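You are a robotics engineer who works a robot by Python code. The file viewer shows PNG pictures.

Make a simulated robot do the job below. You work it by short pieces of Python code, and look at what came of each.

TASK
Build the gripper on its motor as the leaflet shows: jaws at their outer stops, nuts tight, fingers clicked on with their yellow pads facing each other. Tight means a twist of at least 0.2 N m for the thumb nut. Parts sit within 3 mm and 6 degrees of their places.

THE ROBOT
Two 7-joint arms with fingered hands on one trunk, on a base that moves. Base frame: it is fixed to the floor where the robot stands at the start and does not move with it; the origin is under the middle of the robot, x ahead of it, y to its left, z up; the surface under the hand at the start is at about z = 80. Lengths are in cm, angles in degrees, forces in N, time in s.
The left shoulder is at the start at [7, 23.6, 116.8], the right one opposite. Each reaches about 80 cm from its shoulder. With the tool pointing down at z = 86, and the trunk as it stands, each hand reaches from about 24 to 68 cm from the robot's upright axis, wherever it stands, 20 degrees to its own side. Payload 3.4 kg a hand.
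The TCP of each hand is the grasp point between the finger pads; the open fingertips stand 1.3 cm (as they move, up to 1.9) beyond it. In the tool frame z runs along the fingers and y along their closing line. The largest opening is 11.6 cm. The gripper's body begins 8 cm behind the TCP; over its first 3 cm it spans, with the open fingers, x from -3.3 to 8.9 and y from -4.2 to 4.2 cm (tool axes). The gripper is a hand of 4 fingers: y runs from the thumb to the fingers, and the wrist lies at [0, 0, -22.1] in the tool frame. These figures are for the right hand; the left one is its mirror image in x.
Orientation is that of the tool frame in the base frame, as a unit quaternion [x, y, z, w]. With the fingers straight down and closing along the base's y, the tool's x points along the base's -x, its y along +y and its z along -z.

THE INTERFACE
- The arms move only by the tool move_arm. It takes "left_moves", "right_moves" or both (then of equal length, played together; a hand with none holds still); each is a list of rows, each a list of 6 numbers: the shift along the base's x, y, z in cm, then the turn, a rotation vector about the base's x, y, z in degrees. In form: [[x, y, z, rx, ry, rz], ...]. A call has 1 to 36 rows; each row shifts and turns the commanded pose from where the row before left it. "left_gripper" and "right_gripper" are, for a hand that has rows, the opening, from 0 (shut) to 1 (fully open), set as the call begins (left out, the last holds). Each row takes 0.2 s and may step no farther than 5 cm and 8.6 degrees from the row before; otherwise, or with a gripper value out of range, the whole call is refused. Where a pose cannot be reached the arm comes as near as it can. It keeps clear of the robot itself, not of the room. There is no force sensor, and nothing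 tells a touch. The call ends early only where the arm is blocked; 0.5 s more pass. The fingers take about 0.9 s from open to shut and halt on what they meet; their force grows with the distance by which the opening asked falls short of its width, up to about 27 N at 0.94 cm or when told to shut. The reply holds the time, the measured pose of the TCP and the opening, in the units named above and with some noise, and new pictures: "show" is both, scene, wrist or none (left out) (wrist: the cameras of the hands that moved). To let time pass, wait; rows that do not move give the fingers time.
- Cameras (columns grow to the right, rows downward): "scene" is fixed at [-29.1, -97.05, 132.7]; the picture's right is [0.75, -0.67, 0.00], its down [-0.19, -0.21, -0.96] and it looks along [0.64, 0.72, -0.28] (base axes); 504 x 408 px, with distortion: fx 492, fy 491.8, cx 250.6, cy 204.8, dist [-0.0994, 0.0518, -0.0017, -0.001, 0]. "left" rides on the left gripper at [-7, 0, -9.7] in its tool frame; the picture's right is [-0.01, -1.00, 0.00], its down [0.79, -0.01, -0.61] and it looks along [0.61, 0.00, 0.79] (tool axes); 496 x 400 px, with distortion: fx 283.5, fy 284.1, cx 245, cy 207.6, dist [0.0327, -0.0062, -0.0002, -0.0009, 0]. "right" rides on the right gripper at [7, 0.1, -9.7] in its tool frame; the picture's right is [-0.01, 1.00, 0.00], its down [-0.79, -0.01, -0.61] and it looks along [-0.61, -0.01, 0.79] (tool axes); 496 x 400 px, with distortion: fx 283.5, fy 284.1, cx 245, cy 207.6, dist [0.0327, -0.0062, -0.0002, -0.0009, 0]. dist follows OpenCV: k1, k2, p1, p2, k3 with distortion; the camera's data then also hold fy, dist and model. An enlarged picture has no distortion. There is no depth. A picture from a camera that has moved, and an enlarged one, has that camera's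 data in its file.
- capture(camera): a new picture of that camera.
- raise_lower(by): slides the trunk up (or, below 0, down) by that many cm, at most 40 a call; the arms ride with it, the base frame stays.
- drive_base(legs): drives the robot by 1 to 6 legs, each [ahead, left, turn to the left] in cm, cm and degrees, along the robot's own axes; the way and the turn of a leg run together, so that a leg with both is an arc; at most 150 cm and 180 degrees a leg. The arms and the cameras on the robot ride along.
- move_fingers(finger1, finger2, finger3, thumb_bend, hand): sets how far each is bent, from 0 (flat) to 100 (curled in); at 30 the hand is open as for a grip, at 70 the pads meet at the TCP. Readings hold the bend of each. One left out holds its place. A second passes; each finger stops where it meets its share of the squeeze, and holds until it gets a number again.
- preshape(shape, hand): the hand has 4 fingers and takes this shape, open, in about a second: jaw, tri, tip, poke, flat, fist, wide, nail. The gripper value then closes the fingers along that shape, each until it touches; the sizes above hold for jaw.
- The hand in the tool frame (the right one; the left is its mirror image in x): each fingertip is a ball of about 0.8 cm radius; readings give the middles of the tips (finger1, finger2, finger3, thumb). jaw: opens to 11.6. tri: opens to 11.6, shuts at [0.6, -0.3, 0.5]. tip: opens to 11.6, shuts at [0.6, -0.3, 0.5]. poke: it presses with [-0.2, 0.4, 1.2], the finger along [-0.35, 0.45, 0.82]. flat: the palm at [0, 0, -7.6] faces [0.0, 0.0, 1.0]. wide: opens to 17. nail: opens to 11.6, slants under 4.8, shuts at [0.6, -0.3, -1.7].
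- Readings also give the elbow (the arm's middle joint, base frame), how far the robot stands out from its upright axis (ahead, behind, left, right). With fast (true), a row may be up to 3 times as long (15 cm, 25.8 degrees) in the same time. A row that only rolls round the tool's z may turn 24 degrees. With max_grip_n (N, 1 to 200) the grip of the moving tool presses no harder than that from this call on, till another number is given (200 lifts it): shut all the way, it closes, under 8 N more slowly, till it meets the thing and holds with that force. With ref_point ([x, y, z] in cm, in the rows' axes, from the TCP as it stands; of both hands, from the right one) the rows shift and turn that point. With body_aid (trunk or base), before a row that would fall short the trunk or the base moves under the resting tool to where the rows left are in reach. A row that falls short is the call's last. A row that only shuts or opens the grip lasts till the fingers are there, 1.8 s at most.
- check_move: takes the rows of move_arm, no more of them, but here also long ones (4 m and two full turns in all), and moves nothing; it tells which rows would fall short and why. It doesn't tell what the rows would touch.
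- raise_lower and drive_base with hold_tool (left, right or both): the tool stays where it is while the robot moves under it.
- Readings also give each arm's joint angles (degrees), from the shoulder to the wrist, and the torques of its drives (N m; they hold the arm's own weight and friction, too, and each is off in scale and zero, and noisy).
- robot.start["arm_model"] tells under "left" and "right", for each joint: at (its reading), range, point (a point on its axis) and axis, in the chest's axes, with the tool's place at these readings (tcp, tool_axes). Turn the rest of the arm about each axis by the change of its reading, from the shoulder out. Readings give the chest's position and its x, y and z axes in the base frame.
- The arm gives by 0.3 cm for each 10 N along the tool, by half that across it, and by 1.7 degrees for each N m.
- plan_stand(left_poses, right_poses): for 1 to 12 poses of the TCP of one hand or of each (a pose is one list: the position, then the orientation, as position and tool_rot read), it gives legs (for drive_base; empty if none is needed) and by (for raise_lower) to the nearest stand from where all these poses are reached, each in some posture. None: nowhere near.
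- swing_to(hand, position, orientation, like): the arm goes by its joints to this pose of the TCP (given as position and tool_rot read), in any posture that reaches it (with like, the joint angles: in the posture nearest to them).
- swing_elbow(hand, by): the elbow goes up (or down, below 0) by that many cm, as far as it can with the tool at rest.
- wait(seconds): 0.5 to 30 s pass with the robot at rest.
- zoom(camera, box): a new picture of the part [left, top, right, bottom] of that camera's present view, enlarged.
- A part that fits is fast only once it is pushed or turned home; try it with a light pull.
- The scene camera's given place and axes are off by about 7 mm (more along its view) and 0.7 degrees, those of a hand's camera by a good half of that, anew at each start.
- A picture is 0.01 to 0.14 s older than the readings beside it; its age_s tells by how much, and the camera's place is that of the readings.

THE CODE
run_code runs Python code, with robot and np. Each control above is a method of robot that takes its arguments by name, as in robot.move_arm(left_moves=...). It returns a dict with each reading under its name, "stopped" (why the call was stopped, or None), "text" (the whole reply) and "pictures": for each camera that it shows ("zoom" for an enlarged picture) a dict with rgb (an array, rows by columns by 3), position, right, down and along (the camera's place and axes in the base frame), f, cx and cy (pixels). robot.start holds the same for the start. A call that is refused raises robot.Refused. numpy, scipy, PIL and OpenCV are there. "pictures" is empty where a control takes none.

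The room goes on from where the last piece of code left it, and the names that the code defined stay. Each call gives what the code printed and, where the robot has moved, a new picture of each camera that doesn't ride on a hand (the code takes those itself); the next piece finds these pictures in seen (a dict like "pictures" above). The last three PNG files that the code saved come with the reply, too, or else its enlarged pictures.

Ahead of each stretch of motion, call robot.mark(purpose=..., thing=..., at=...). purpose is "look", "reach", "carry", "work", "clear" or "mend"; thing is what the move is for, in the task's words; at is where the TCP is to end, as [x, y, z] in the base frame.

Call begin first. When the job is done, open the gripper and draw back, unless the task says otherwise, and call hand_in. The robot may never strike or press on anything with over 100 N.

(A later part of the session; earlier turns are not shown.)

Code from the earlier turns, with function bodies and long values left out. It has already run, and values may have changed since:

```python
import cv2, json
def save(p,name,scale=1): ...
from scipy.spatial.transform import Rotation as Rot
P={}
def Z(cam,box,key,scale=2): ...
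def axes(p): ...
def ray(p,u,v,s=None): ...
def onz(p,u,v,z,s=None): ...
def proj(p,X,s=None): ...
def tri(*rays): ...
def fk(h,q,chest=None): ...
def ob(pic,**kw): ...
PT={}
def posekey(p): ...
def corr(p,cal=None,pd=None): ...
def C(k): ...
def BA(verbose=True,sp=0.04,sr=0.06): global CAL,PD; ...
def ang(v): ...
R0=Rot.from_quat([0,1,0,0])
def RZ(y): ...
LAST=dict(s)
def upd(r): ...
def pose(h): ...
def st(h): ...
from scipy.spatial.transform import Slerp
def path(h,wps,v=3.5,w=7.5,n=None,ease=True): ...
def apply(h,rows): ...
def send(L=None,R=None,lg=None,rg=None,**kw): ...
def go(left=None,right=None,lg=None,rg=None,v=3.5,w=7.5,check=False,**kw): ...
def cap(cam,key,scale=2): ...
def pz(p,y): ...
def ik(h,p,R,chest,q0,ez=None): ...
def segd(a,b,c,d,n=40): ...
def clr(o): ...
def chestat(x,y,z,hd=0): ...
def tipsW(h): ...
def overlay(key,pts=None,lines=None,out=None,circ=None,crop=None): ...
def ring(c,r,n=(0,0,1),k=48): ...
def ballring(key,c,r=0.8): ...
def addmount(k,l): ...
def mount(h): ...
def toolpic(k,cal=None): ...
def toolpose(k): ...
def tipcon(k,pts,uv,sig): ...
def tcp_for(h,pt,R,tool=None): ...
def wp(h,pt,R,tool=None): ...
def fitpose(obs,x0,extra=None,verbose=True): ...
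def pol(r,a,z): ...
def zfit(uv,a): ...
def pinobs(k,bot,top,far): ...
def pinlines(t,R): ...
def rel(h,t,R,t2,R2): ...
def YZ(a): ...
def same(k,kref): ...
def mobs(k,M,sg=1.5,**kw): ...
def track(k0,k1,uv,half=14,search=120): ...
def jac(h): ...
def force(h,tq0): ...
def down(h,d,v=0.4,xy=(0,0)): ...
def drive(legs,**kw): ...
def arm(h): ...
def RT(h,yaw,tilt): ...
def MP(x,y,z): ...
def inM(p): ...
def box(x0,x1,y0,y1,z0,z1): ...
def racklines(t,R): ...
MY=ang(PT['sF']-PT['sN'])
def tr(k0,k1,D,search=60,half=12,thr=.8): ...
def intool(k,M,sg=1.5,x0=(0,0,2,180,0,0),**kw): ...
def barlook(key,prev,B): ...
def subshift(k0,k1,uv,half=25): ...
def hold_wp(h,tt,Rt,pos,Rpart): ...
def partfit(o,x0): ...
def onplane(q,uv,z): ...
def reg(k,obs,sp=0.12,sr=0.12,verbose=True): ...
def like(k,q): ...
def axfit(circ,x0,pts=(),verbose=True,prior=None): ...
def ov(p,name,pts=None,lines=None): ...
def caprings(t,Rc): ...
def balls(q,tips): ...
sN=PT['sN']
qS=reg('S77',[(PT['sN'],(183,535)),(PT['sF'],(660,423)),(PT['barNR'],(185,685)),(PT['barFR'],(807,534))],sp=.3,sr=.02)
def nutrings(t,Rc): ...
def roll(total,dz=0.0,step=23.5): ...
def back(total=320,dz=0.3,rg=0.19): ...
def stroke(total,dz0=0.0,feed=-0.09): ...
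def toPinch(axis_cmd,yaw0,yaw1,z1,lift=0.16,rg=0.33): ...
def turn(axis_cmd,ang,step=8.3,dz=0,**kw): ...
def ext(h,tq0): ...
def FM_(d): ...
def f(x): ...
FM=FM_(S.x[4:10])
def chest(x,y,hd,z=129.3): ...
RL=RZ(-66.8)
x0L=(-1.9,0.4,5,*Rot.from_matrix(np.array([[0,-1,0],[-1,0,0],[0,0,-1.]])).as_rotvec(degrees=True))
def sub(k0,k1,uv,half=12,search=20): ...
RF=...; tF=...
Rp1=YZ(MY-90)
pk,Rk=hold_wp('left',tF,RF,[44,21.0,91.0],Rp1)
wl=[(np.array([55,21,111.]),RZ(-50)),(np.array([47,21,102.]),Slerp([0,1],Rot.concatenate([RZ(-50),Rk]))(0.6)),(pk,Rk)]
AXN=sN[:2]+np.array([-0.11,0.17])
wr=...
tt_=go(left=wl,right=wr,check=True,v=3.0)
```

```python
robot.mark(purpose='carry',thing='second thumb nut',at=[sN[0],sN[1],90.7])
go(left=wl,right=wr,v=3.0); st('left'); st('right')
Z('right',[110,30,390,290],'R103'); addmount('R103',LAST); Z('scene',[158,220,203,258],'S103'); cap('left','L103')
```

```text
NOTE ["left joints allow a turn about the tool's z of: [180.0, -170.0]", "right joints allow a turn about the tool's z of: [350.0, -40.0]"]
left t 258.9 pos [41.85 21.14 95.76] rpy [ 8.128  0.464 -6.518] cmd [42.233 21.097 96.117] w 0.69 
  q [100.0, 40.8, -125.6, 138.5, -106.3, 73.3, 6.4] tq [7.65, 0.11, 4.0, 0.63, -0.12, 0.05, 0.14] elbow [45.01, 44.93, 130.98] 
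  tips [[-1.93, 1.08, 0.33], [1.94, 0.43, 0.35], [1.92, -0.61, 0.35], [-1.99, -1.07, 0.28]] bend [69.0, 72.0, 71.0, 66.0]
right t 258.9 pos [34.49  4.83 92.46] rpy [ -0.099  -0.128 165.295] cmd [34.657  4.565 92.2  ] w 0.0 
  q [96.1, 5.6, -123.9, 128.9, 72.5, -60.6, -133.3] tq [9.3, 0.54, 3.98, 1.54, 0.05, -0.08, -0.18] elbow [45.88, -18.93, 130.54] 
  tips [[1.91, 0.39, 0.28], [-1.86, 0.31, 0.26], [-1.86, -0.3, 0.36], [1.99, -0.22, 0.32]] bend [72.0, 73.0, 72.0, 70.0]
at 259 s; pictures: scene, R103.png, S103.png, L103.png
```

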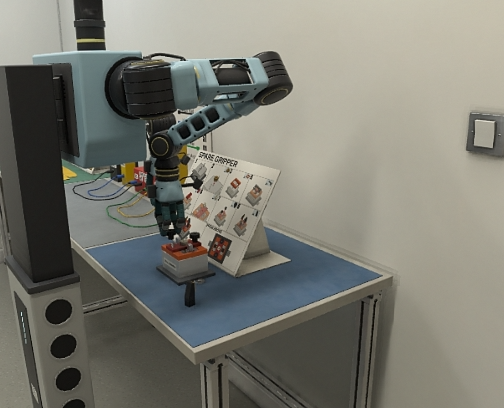

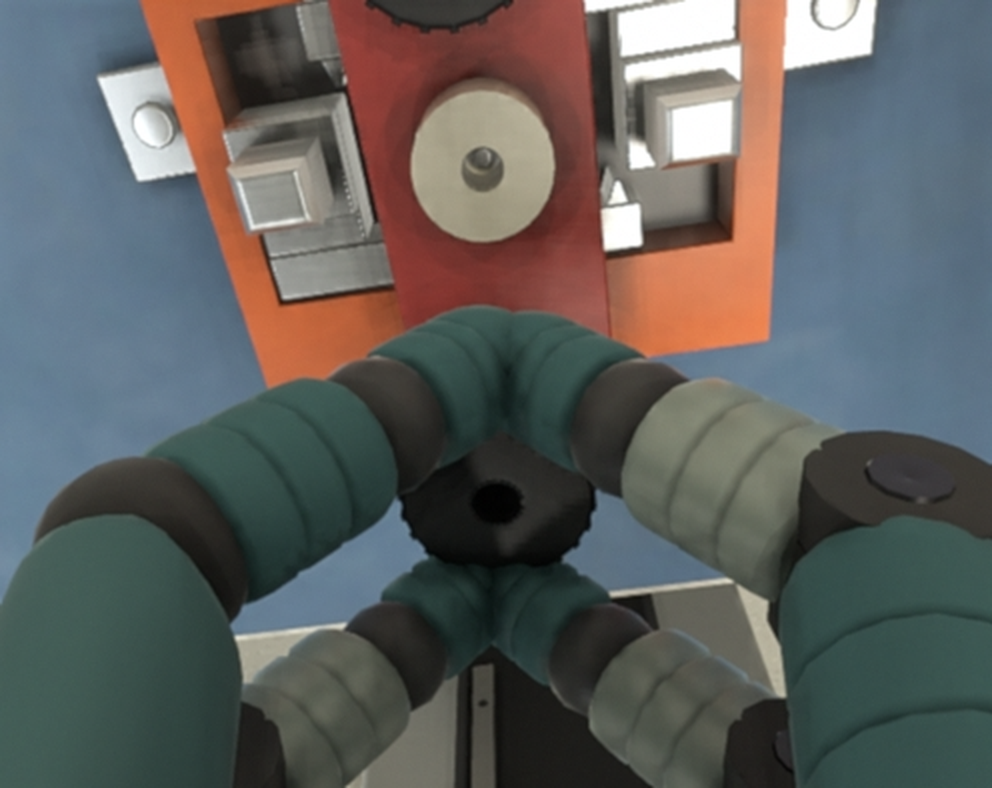

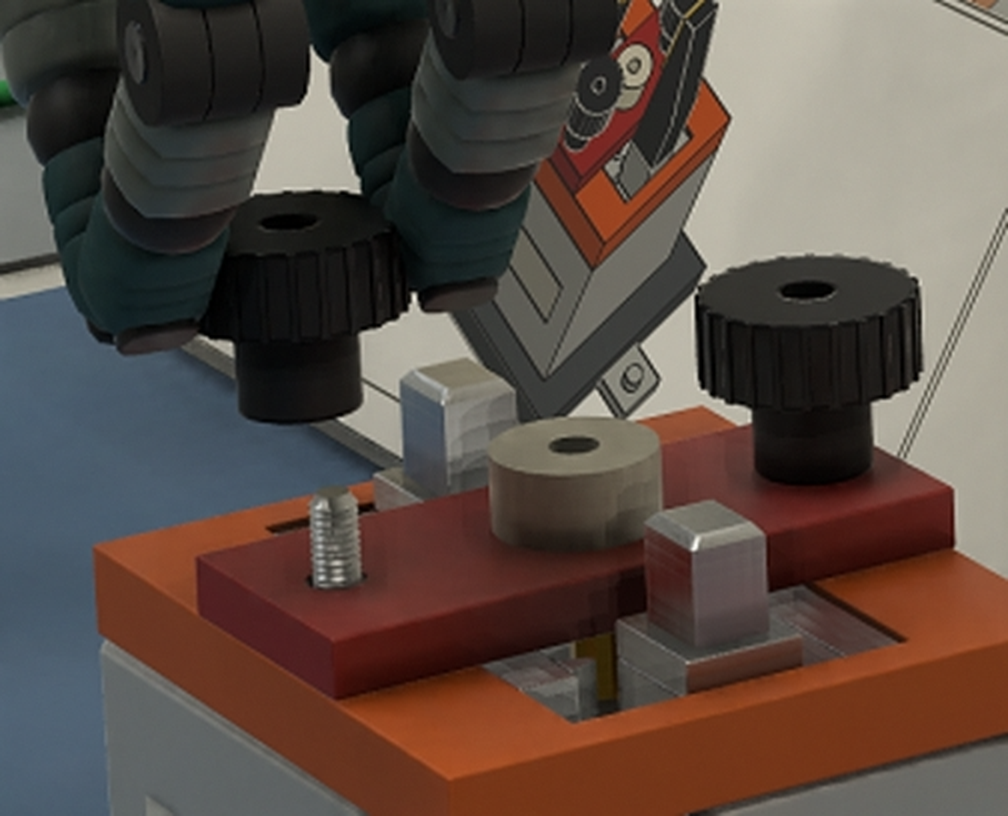

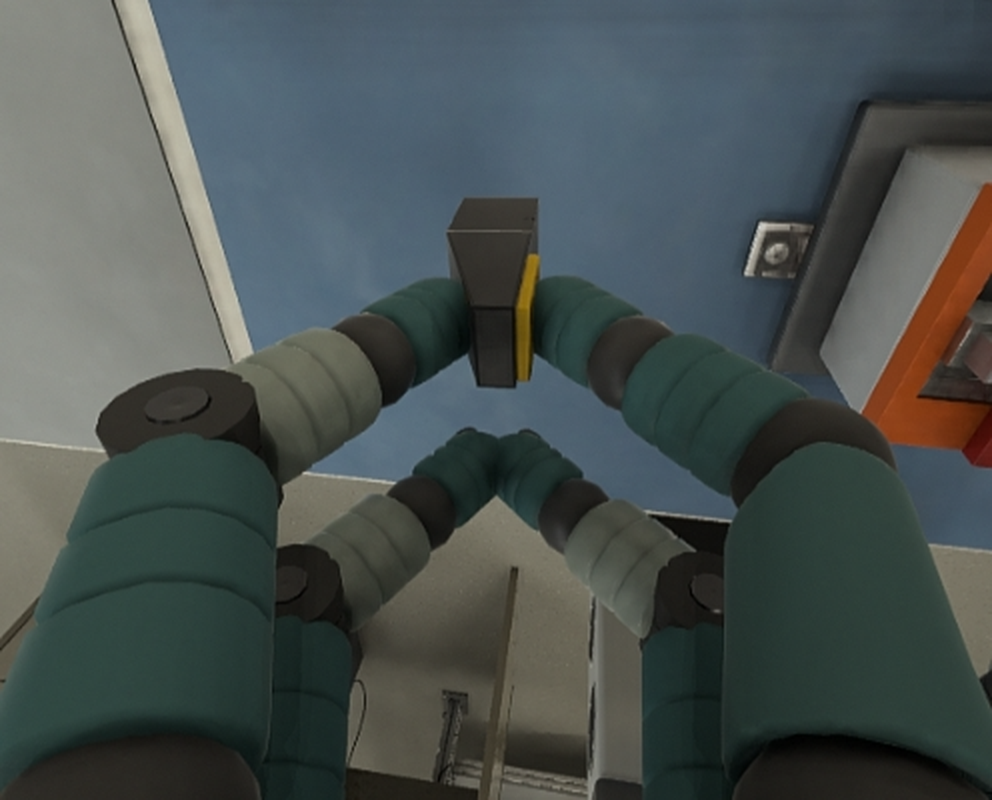

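```python
print({k:inM(PT[k]).round(2) for k in PT if k[0] in 'fwgvxyuk' and k[1] in 'NF'})
ov(C('R103'),'a',[PT[k] for k in PT if k[0] in 'gvxy' and k[1] in 'NF']+[PT['p1'],PT['p2']])
print({k:proj(C('R103'),PT[k])[0].round(0) for k in PT if k[0] in 'gvxyuk' and k[1] in 'NF'})
```

```text
{'fNR': array([  3.02, -25.89,  81.1 ]), 'fNL': array([  1.29, -16.48,  81.1 ]), 'fFL': array([  9.73, -14.91,  81.1 ]), 'fFR': array([ 11.44, -24.34,  81.1 ]), 'wNR': array([  4.84, -24.82,  81.09]), 'wNL': array([  3.4 , -16.82,  81.1 ]), 'wFL': array([  7.87, -15.99,  81.1 ]), 'wFR': array([  9.35, -24.  ,  81.09]), 'gFL': array([ 4.25,  4.72, 87.1 ]), 'gNL': array([-4.33,  4.72, 87.11]), 'vFL': array([ 2.25,  3.99, 87.11]), 'gFR': array([ 4.21, -4.85, 87.1 ]), 'gNR': array([-4.33, -4.85, 87.1 ]), 'vNL': array([-2.33,  3.98, 87.11]), 'vFR': array([ 2.22, -4.14, 87.11]), 'vNR': array([-2.38, -4.13, 87.11]), 'uNR': array([-2.35, -4.03, 87.11]), 'kNR': array([-4.3 , -4.72, 87.1 ]), 'kFR': array([ 4.24, -4.78, 87.1 ]), 'uFR': array([ 2.23, -4.08, 87.1 ]), 'uFL': array([ 2.27,  4.06, 87.1 ]), 'xNR': array([-4.33, -4.73, 87.1 ]), 'xFR': array([ 4.23, -4.85, 87.09]), 'yNR': array([-2.36, -4.  , 87.1 ]), 'yFR': array([ 2.24, -4.07, 87.1 ]), 'yNL': array([-2.25,  4.07, 87.1 ]), 'yFL': array([ 2.35,  4.01, 87.1 ])}
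{'gFL': array([  88., -124.]), 'gNL': array([274., 413.]), 'vFL': array([190.,  29.]), 'gFR': array([ 791., -267.]), 'gNR': array([766., 342.]), 'vNL': array([280., 313.]), 'vFR': array([733., -71.]), 'vNR': array([728., 246.]), 'uNR': array([722., 244.]), 'kNR': array([759., 341.]), 'kFR': array([ 786., -270.]), 'uFR': array([728., -71.]), 'uFL': array([186.,  28.]), 'xNR': array([759., 343.]), 'xFR': array([ 791., -269.]), 'yNR': array([721., 245.]), 'yFR': array([728., -72.]), 'yNL': array([274., 309.]), 'yFL': array([187.,  22.])}
at 259 s; pictures: a.png
```

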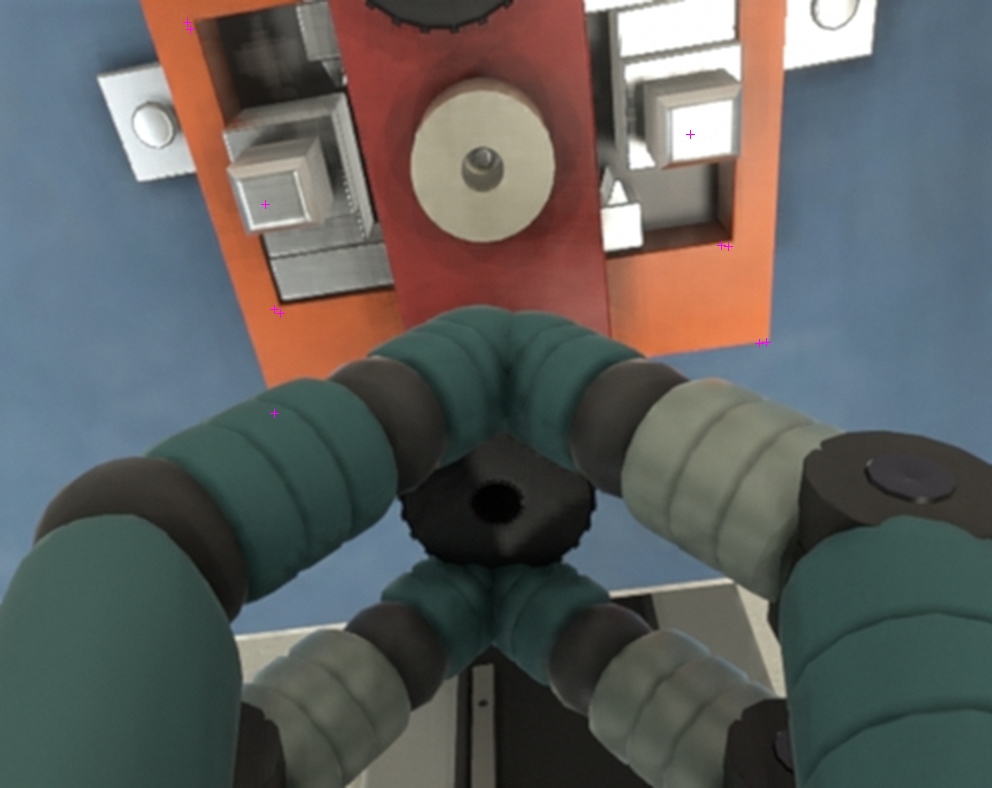

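```python
qR=reg('R103',[(PT['yFL'],(195,19)),(PT['yNL'],(281,303)),(PT['yNR'],(731,240)),(PT['xNR'],(770,339)),(PT['p1'],(271,199)),(PT['p2'],(703,130)),(PT['sh'],(484,155))])
qS4=like('S103',qS)
print(proj(qS4,PT['sN']))
t,Rn=axfit([(qS4,0.73,-2.3,[(298,421),(255,417),(345,415),(238,404),(362,402)]),(qS4,1.3,0,[(300,192),(350,195),(250,254),(300,253),(360,245)]),(qS4,1.3,-1.1,[(250,340),(300,340),(370,330)]),(qR,1.3,0,[(405,500),(591,500),(420,540),(575,538)])],[34.5,4.7,92.4,0,0],pts=[(qS4,0,(288,221)),(qR,0,(497,502))],prior=lambda x:[x[3]/2,x[4]/2])
print(inM(t),Rn.as_rotvec(degrees=True),'stem bottom',inM(t+Rn.apply([0,0,-2.3])))
ov(qS4,'b',[PT['sN']],nutrings(t,Rn))
```

```text
reg [-0.033  0.156 -0.047  0.048  0.031 -0.037] res [-0.1 -2.7  0.7  2.3 -0.1  1.4 -0.7  0.4  3.1  0.3 -0.6 -1.6 -1.9  0.4]
[[333.77  492.881]]
res [-2.4 -2.9  0.1  0.8  1.6 -1.6 -2.1  1.1  0.3  1.9 -1.2 -1.5  0.5 -2.  -0.4 -0.6 -2.1  3.1  0.7 -0.2 -0.6 -1.3  1.5] sd [0.018 0.014 0.01  0.514 0.54 ]
[-3.494  0.359 92.412] [-1.345  1.481  0.   ] stem bottom [-3.547  0.299 90.113]
at 259 s; pictures: b.png
```

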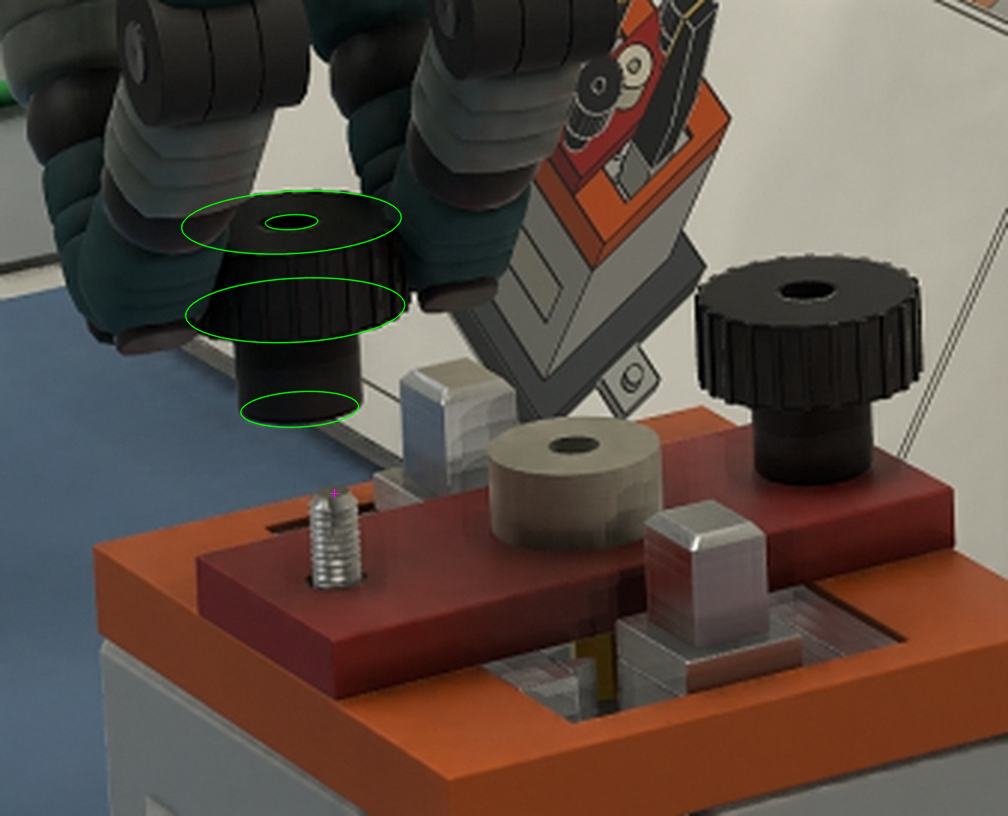

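```python
send(R=[[0.09,-0.17,-0.3,0,0,0],[0,0,-0.3,0,0,0],[0,0,-0.2,0,0,0]]); st('right')
Z('right',[110,30,390,290],'R104'); Z('scene',[158,220,203,258],'S104')
LM=dict(yFL=(195,19),yNL=(281,303),yNR=(731,240),xNR=(770,339),p1=(271,199),p2=(703,130),sh=(484,155))
m=tr('R103','R104',{k:v for k,v in LM.items() if k!='yFL'}); print(m)
qR=reg('R104',[(PT[k],v) for k,v in m.items()]); qS4=like('S104',qS)
s_=tr('S103','S104',dict(top=(288,221),bl=(245,412),br=(355,410)),search=90,thr=.6); print(s_)
o1,d1=ray(qR,497,502); o2,d2=ray(qS4,*s_['top']); ab=np.linalg.lstsq(np.array([d1,-d2]).T,o2-o1,rcond=None)[0]; print(inM(o1+ab[0]*d1),inM(o2+ab[1]*d2))
```

```text
NOTE ["right joints allow a turn about the tool's z of: [350.0, -40.0]"]
right t 260.1 pos [34.69  4.61 91.67] rpy [ -0.099  -0.128 165.295] cmd [34.747  4.395 91.4  ] w 0.0 
  q [95.2, 5.7, -125.3, 128.0, 71.1, -59.8, -133.5] tq [9.91, 0.86, 4.2, 1.67, -0.09, -0.04, -0.09] elbow [45.73, -18.94, 129.85] 
  tips [[1.91, 0.39, 0.28], [-1.86, 0.31, 0.26], [-1.86, -0.3, 0.36], [1.99, -0.22, 0.32]] bend [72.0, 73.0, 72.0, 70.0]
lost p2 0.6369994282722473
{'yNL': (np.float64(263.0), np.float64(339.0)), 'yNR': (np.float64(730.0), np.float64(275.0)), 'xNR': (np.float64(771.0), np.float64(374.0)), 'p1': (np.float64(249.0), np.float64(238.0)), 'sh': (np.float64(472.0), np.float64(193.0))}
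reg [-0.098  0.128 -0.228  0.035  0.035  0.001] res [ 0.6  1.6  0.2  0.3 -0.9  0.6  2.3 -0.2 -2.6 -2. ]
{'top': (np.float64(319.0), np.float64(294.0)), 'bl': (np.float64(274.0), np.float64(483.0)), 'br': (np.float64(382.0), np.float64(484.0))}
[-3.262  0.137 91.495] [-3.28   0.151 91.508]
at 260 s; pictures: scene, R104.png, S104.png
```

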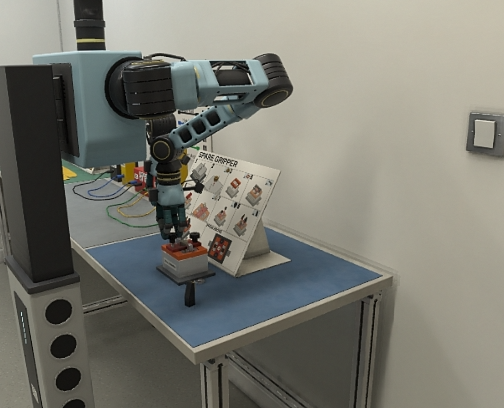

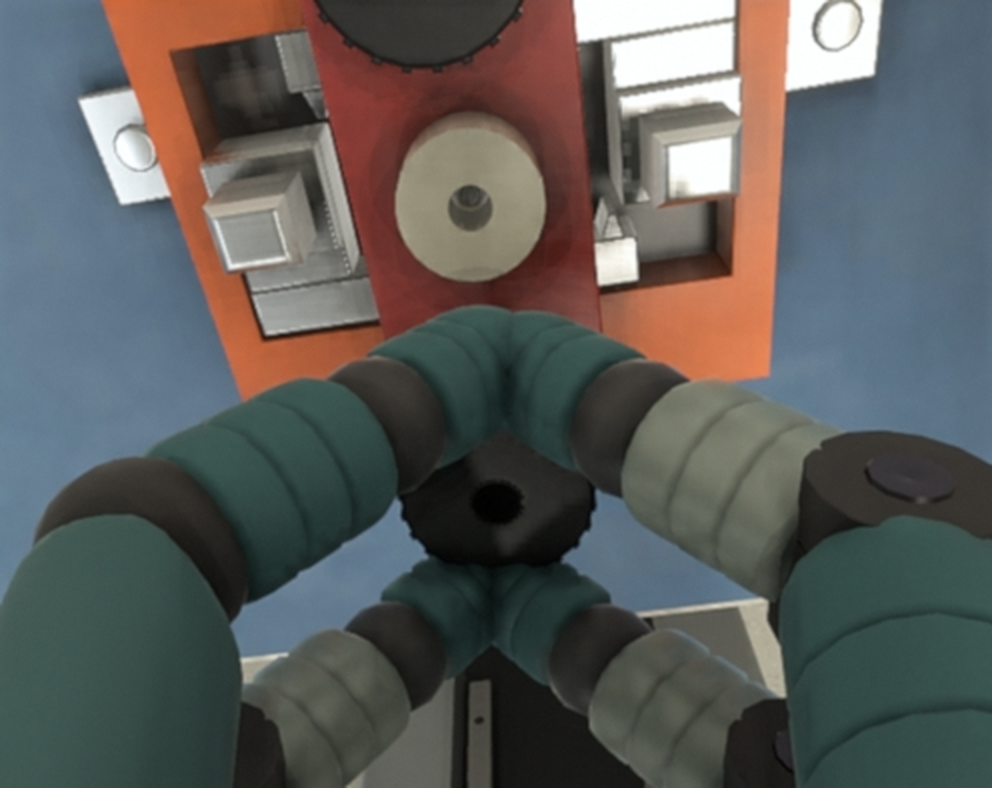

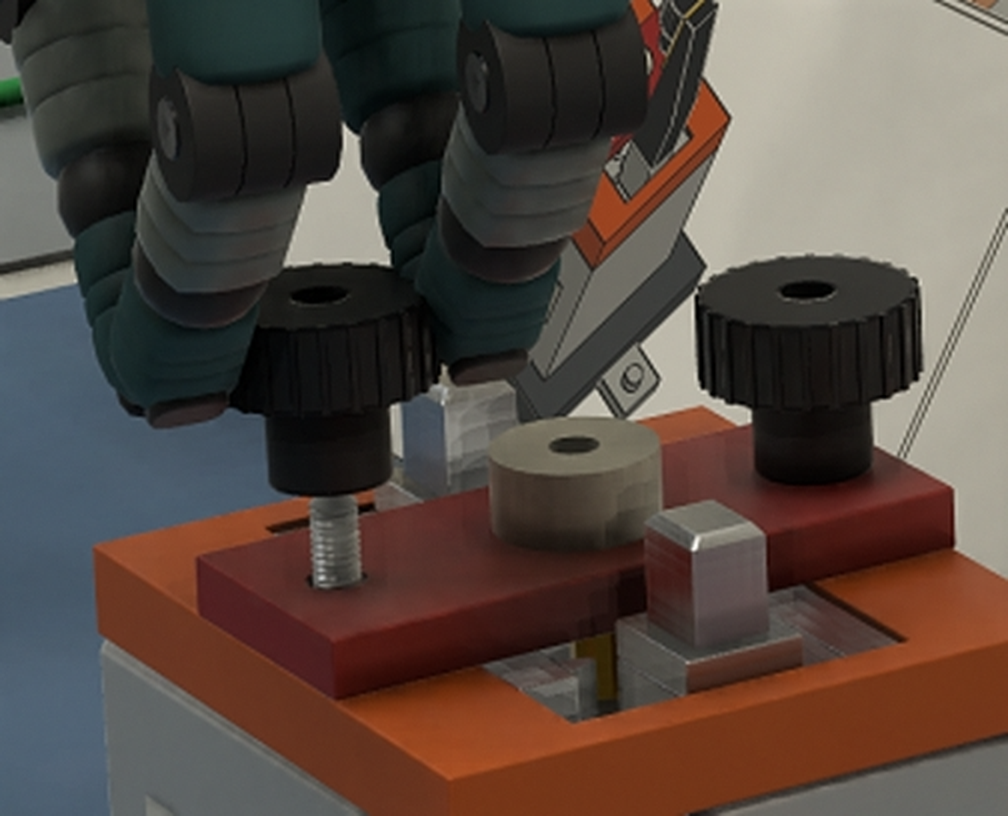

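```python
tq0=list(LAST['right_joint torques'])
send(R=[[-0.01,-0.08,-0.12,0,0,0],[0,0,-0.25,0,0,0],[0,0,-0.25,0,0,0],[0,0,-0.2,0,0,0],[0,0,-0.12,0,0,0]]); st('right'); print(force('right',tq0))
Z('right',[160,120,340,290],'R105'); Z('scene',[158,220,203,258],'S105')
print(tr('S104','S105',dict(top=(319,294),nail=(190,412)),search=90,thr=.6),tr('R101','R105',dict(c=(500,354)),half=20,thr=.5))
```

```text
NOTE ["right joints allow a turn about the tool's z of: [360.0, -40.0]"]
right t 261.8 pos [34.72  4.54 90.76] rpy [ -0.099  -0.128 165.295] cmd [34.737  4.315 90.46 ] w 0.0 
  q [94.1, 5.3, -126.4, 126.9, 69.8, -59.1, -133.5] tq [10.88, 1.59, 4.01, 0.37, -0.69, 0.0, -0.08] elbow [45.87, -18.93, 129.27] 
  tips [[1.91, 0.39, 0.28], [-1.86, 0.31, 0.26], [-1.86, -0.3, 0.36], [1.99, -0.22, 0.32]] bend [72.0, 73.0, 72.0, 70.0]
[-2.995 -0.373  1.643]
{'top': (np.float64(325.0), np.float64(368.0)), 'nail': (np.float64(193.0), np.float64(486.0))} {'c': (np.float64(502.0), np.float64(354.0))}
at 262 s; pictures: scene, R105.png, S105.png
```

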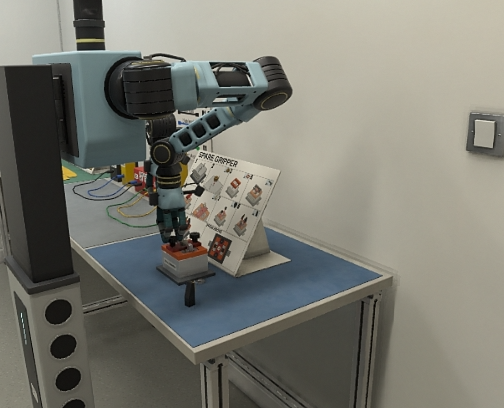

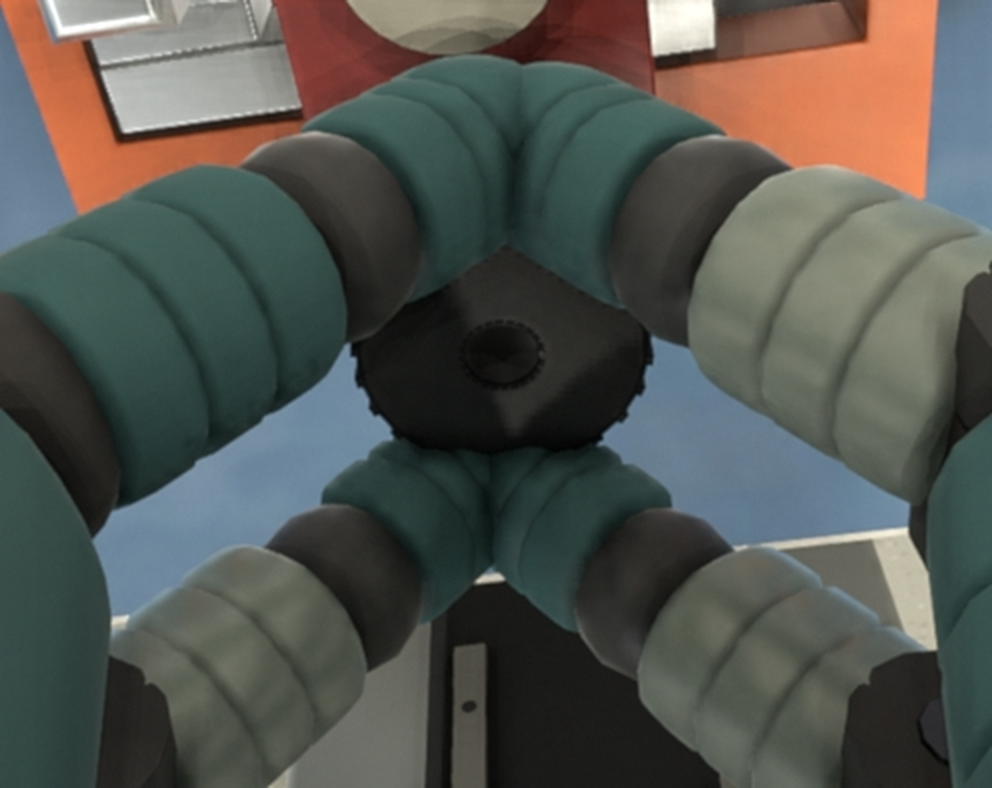

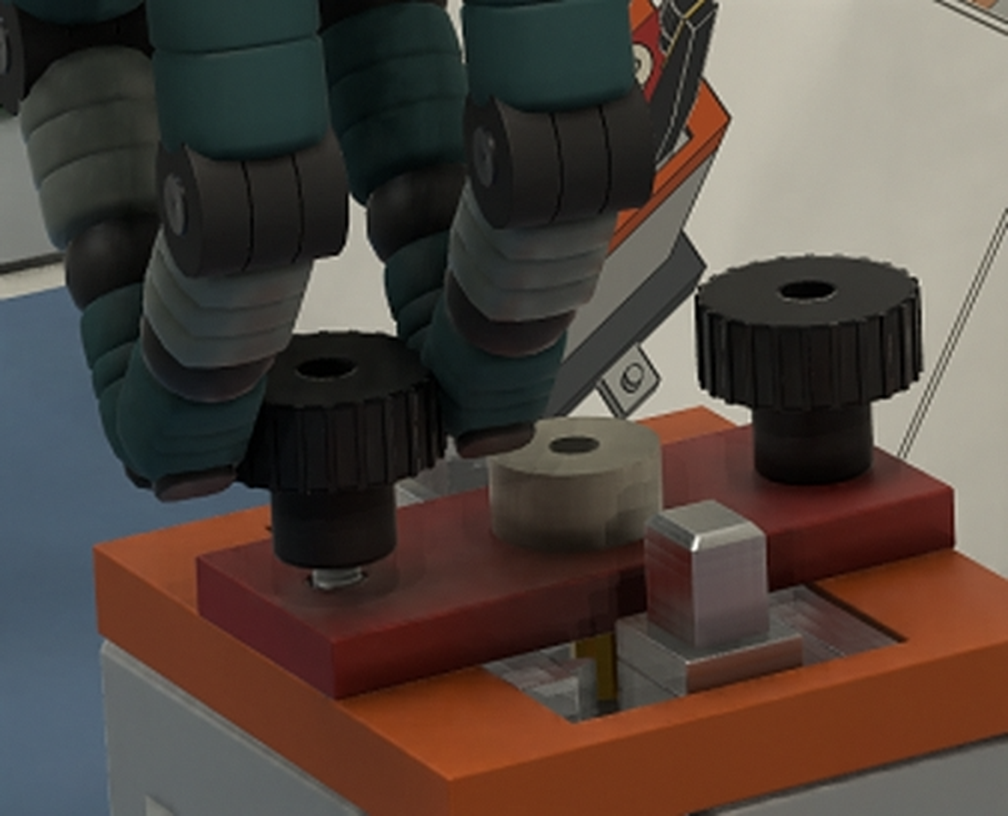

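```python
rows=np.vstack([[0,0,-0.05,0,0,0],roll(-370,-0.09)])
tt_=robot.check_move(right_moves=rows.tolist())['text']; print(tt_)
if 'every row' in tt_:
    robot.mark(purpose='work',thing='second thumb nut',at=[sN[0],sN[1],90.4])
    send(R=rows); st('right')
    Z('right',[160,120,340,290],'R106'); Z('scene',[158,220,203,258],'S106'); Z('left',[160,50,340,240],'L106')
    print([sub('L102','L106',uv,half=9) for uv in ((528,438),(535,590),(562,334))])
```

```text
every row is in reach
right fingertips at the last pose, as now bent (base frame): [[36.4, 3.4, 90.1], [33.0, 5.0, 90.1], [33.2, 5.6, 90.0], [36.6, 3.9, 90.1]]
NOTE ["right joints allow a turn about the tool's z of: [20.0, -360.0]"]
right t 266.0 pos [34.67  4.54 90.55] rpy [ -0.534  -0.237 154.707] cmd [34.737  4.315 90.32 ] w 0.0 
  q [-1.1, 11.9, -58.6, 126.9, 6.0, -115.4, 173.0] tq [3.52, -1.2, 0.41, 3.54, -0.75, 0.43, -0.09] elbow [19.14, -19.75, 102.0] 
  tips [[1.91, 0.39, 0.28], [-1.86, 0.31, 0.26], [-1.86, -0.3, 0.36], [2.04, -0.22, 0.27]] bend [72.0, 73.0, 72.0, 70.0]
[None, array([17.05, -5.9 ,  0.96]), array([ 2.09, -4.51,  0.74])]
at 266 s; pictures: scene, R106.png, S106.png, L106.png
```

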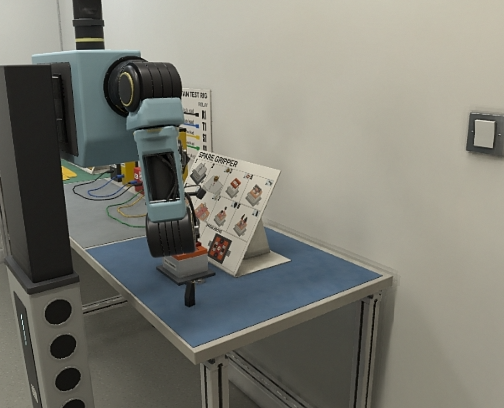

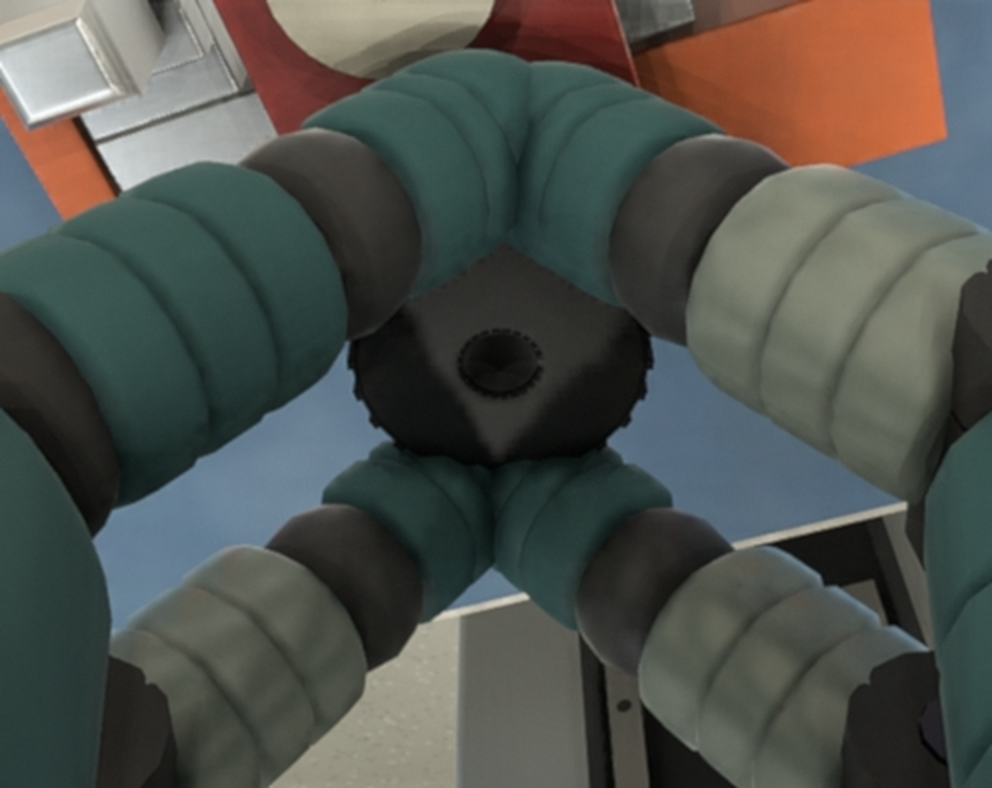

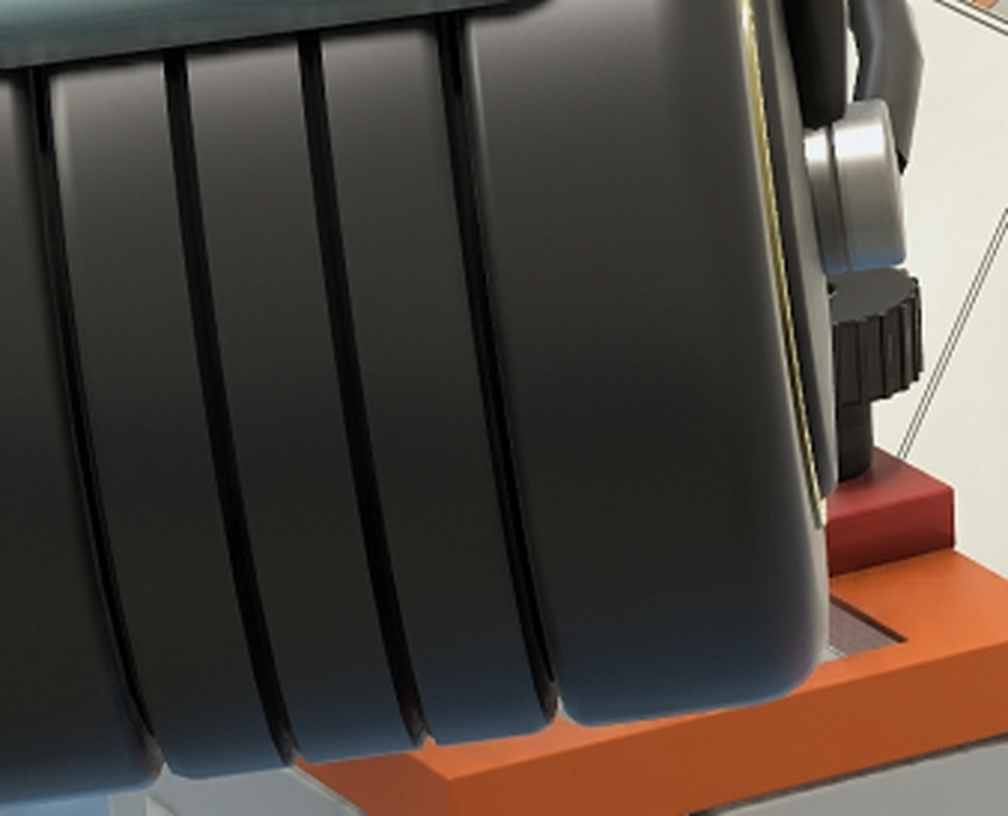

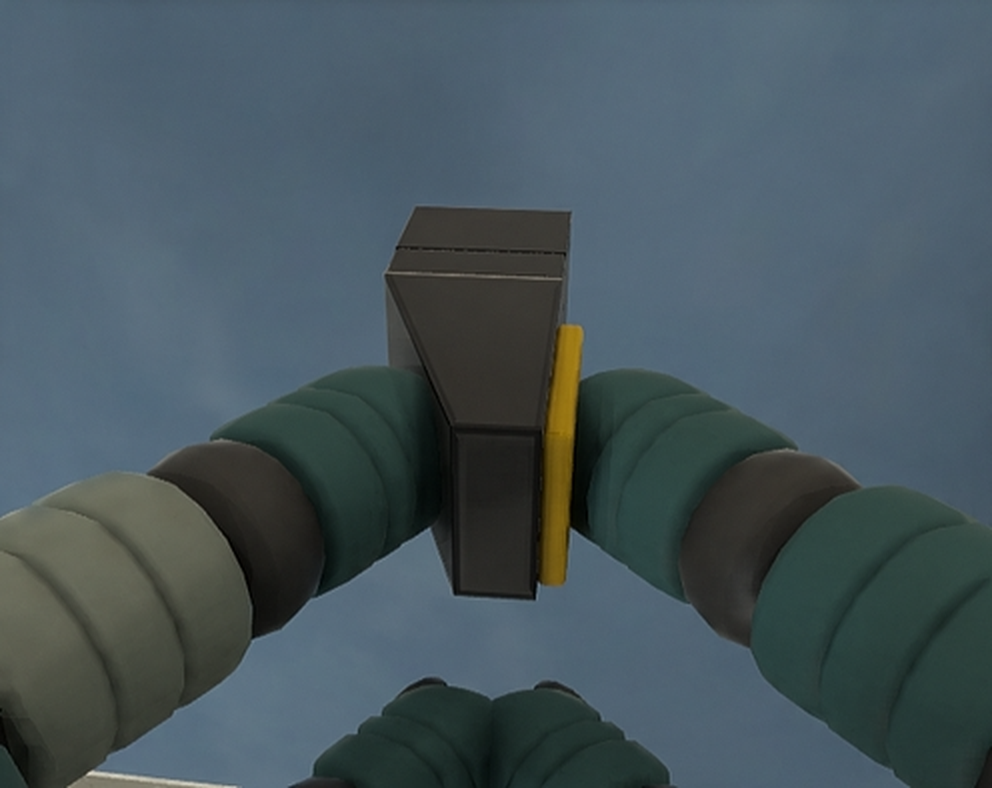

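```python
back(378,dz=0.17); st('right')
Z('right',[160,120,340,290],'R107'); Z('scene',[158,220,203,258],'S107'); Z('left',[160,50,340,240],'L107')
print([sub('L106','L107',uv,half=9) for uv in ((545,430),(550,585),(562,328))], LAST['left_fingertips'])
```

```text
NOTE ["right joints allow a turn about the tool's z of: [360.0, -30.0]"]
right t 271.1 pos [34.9   4.45 90.61] rpy [ -0.337  -0.134 173.348] cmd [34.737  4.315 90.49 ] w 2.17 
  q [82.9, 12.5, -120.0, 126.6, 64.1, -69.5, -146.7] tq [10.07, 0.13, 4.09, 2.63, -0.03, 0.02, -0.13] elbow [44.79, -21.81, 124.35] 
  tips [[1.88, 1.89, 0.52], [-1.9, 1.92, 0.35], [-1.89, -1.91, 0.48], [1.9, -1.94, 0.61]] bend [62.0, 62.0, 62.0, 63.0]
[array([0.05, 0.02, 1.  ]), array([-0.22, -0.31,  0.99]), array([-0.18,  0.11,  1.  ])] [[-1.93, 1.08, 0.33], [1.94, 0.43, 0.35], [1.92, -0.61, 0.35], [-1.85, -1.25, 0.41]]
at 271 s; pictures: scene, R107.png, S107.png, L107.png
```

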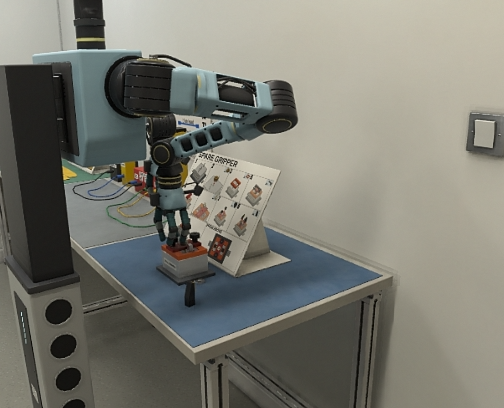

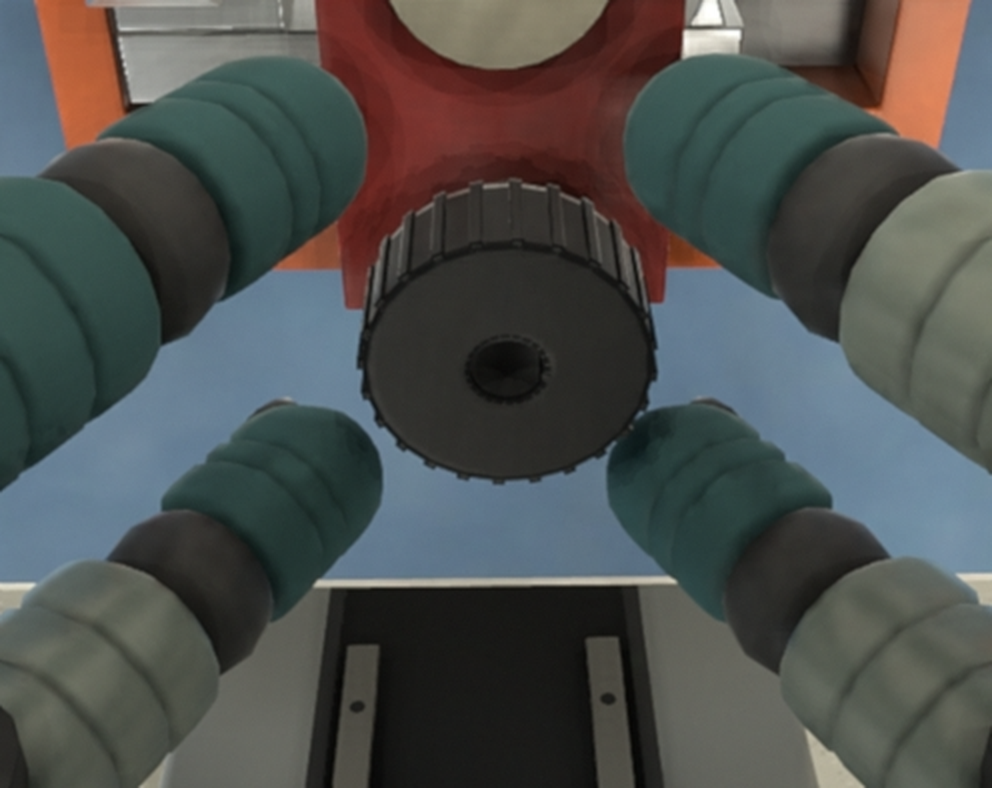

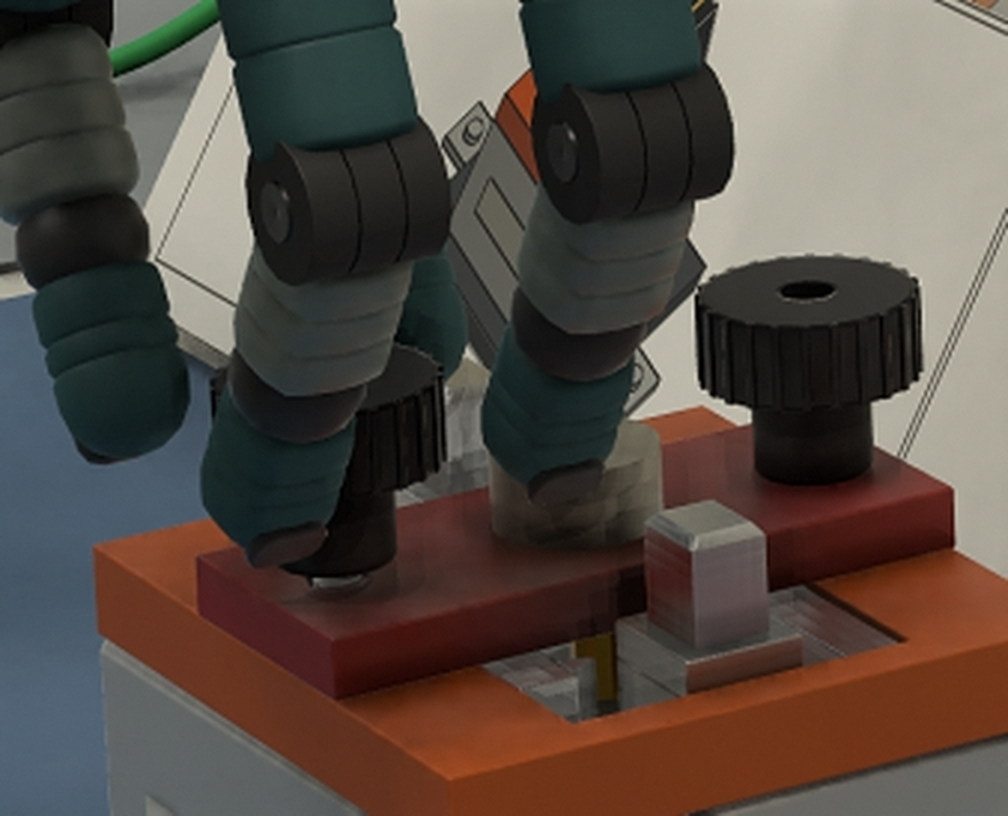

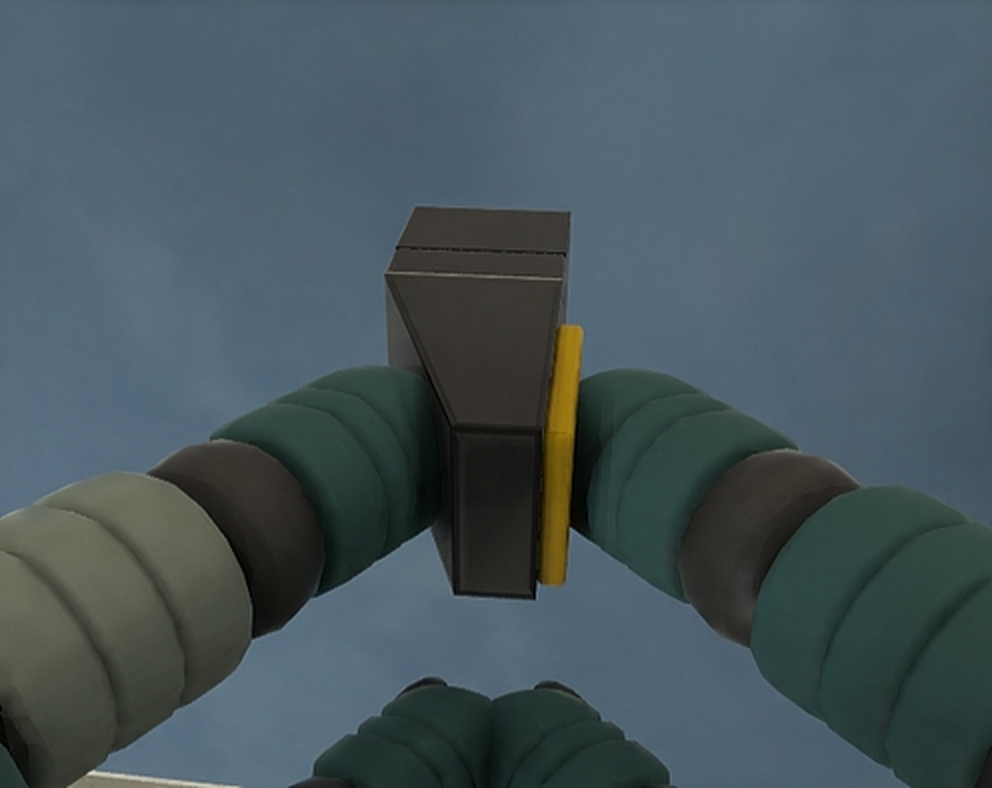

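```python
stroke(-373,feed=-0.09); st('right')
back(373,dz=0.1); st('right')
Z('scene',[158,220,203,258],'S108'); print(sub('S107','S108',(375,565),half=10),sub('S107','S108',(420,365),half=10))
stroke(-373,feed=-0.1); st('right')
Z('right',[160,120,340,290],'R108')
back(373,dz=0.1); st('right')
Z('scene',[158,220,203,258],'S109'); Z('left',[160,50,340,240],'L109')
print(sub('S108','S109',(375,573),half=10),sub('S108','S109',(420,373),half=10))
print([sub('L107','L109',uv,half=9) for uv in ((545,430),(550,585),(562,328))], LAST['left_fingertips'])
```

```text
NOTE ["right joints allow a turn about the tool's z of: [0.0, -360.0]"]
right t 275.9 pos [34.77  4.49 90.49] rpy [ -0.206  -0.152 160.077] cmd [34.737  4.315 90.4  ] w 0.0 
  q [2.9, 13.7, -61.4, 126.5, 10.2, -115.3, 172.2] tq [4.53, -2.67, 0.1, 5.11, -0.39, -0.15, -0.06] elbow [20.84, -20.67, 101.96] 
  tips [[1.94, 0.53, 0.39], [-1.84, 0.22, 0.08], [-1.84, -0.38, 0.25], [1.85, -0.13, 0.21]] bend [71.0, 73.0, 72.0, 74.0]
NOTE ["right joints allow a turn about the tool's z of: [360.0, -30.0]"]
right t 281.0 pos [34.71  4.43 90.44] rpy [ -0.243   0.215 173.119] cmd [34.737  4.315 90.5  ] w 2.29 
  q [83.9, 11.6, -120.9, 127.0, 64.1, -68.8, -145.2] tq [9.8, 0.48, 3.72, 2.05, -0.07, 0.05, -0.16] elbow [44.98, -21.58, 124.73] 
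  tips [[1.89, 1.88, 0.48], [-1.91, 1.91, 0.5], [-1.87, -1.98, 0.47], [1.82, -1.95, 0.43]] bend [63.0, 62.0, 62.0, 62.0]
[0.23 7.93 0.9 ] [-0.23  7.27  0.8 ]
NOTE ["right joints allow a turn about the tool's z of: [0.0, -360.0]"]
right t 285.8 pos [34.77  4.47 90.45] rpy [  0.173  -0.319 159.831] cmd [34.737  4.315 90.4  ] w 0.08 
  q [2.4, 13.1, -60.9, 125.9, 9.5, -115.5, 171.6] tq [5.56, -2.99, 0.85, 5.42, -0.96, 0.51, -0.06] elbow [20.34, -20.41, 102.01] 
  tips [[1.84, 0.3, 0.21], [-1.95, 0.43, 0.25], [-1.97, -0.32, 0.17], [1.83, -0.24, 0.12]] bend [73.0, 72.0, 73.0, 76.0]
NOTE ["right joints allow a turn about the tool's z of: [360.0, -30.0]"]
right t 290.9 pos [34.86  4.6  90.49] rpy [ -0.236   0.101 173.233] cmd [34.737  4.315 90.5  ] w 2.21 
  q [83.9, 11.3, -121.0, 126.6, 64.1, -68.6, -145.2] tq [9.56, 0.71, 4.49, 2.6, 0.01, 0.02, -0.16] elbow [44.91, -21.31, 125.07] 
  tips [[1.89, 1.89, 0.48], [-1.87, 1.85, 0.36], [-2.0, -2.01, 0.49], [1.79, -1.93, 0.56]] bend [62.0, 62.0, 62.0, 63.0]
[-0.94  8.18  0.93] [-5.03  5.1   0.59]
[array([-4.4 , -4.31,  0.98]), array([ 0.19, -4.18,  0.99]), array([-2.42, -7.07,  0.97])] [[-1.93, 1.08, 0.33], [1.94, 0.43, 0.35], [1.92, -0.61, 0.35], [-1.85, -1.25, 0.41]]
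at 291 s; pictures: scene, R108.png, S109.png, L109.png
```

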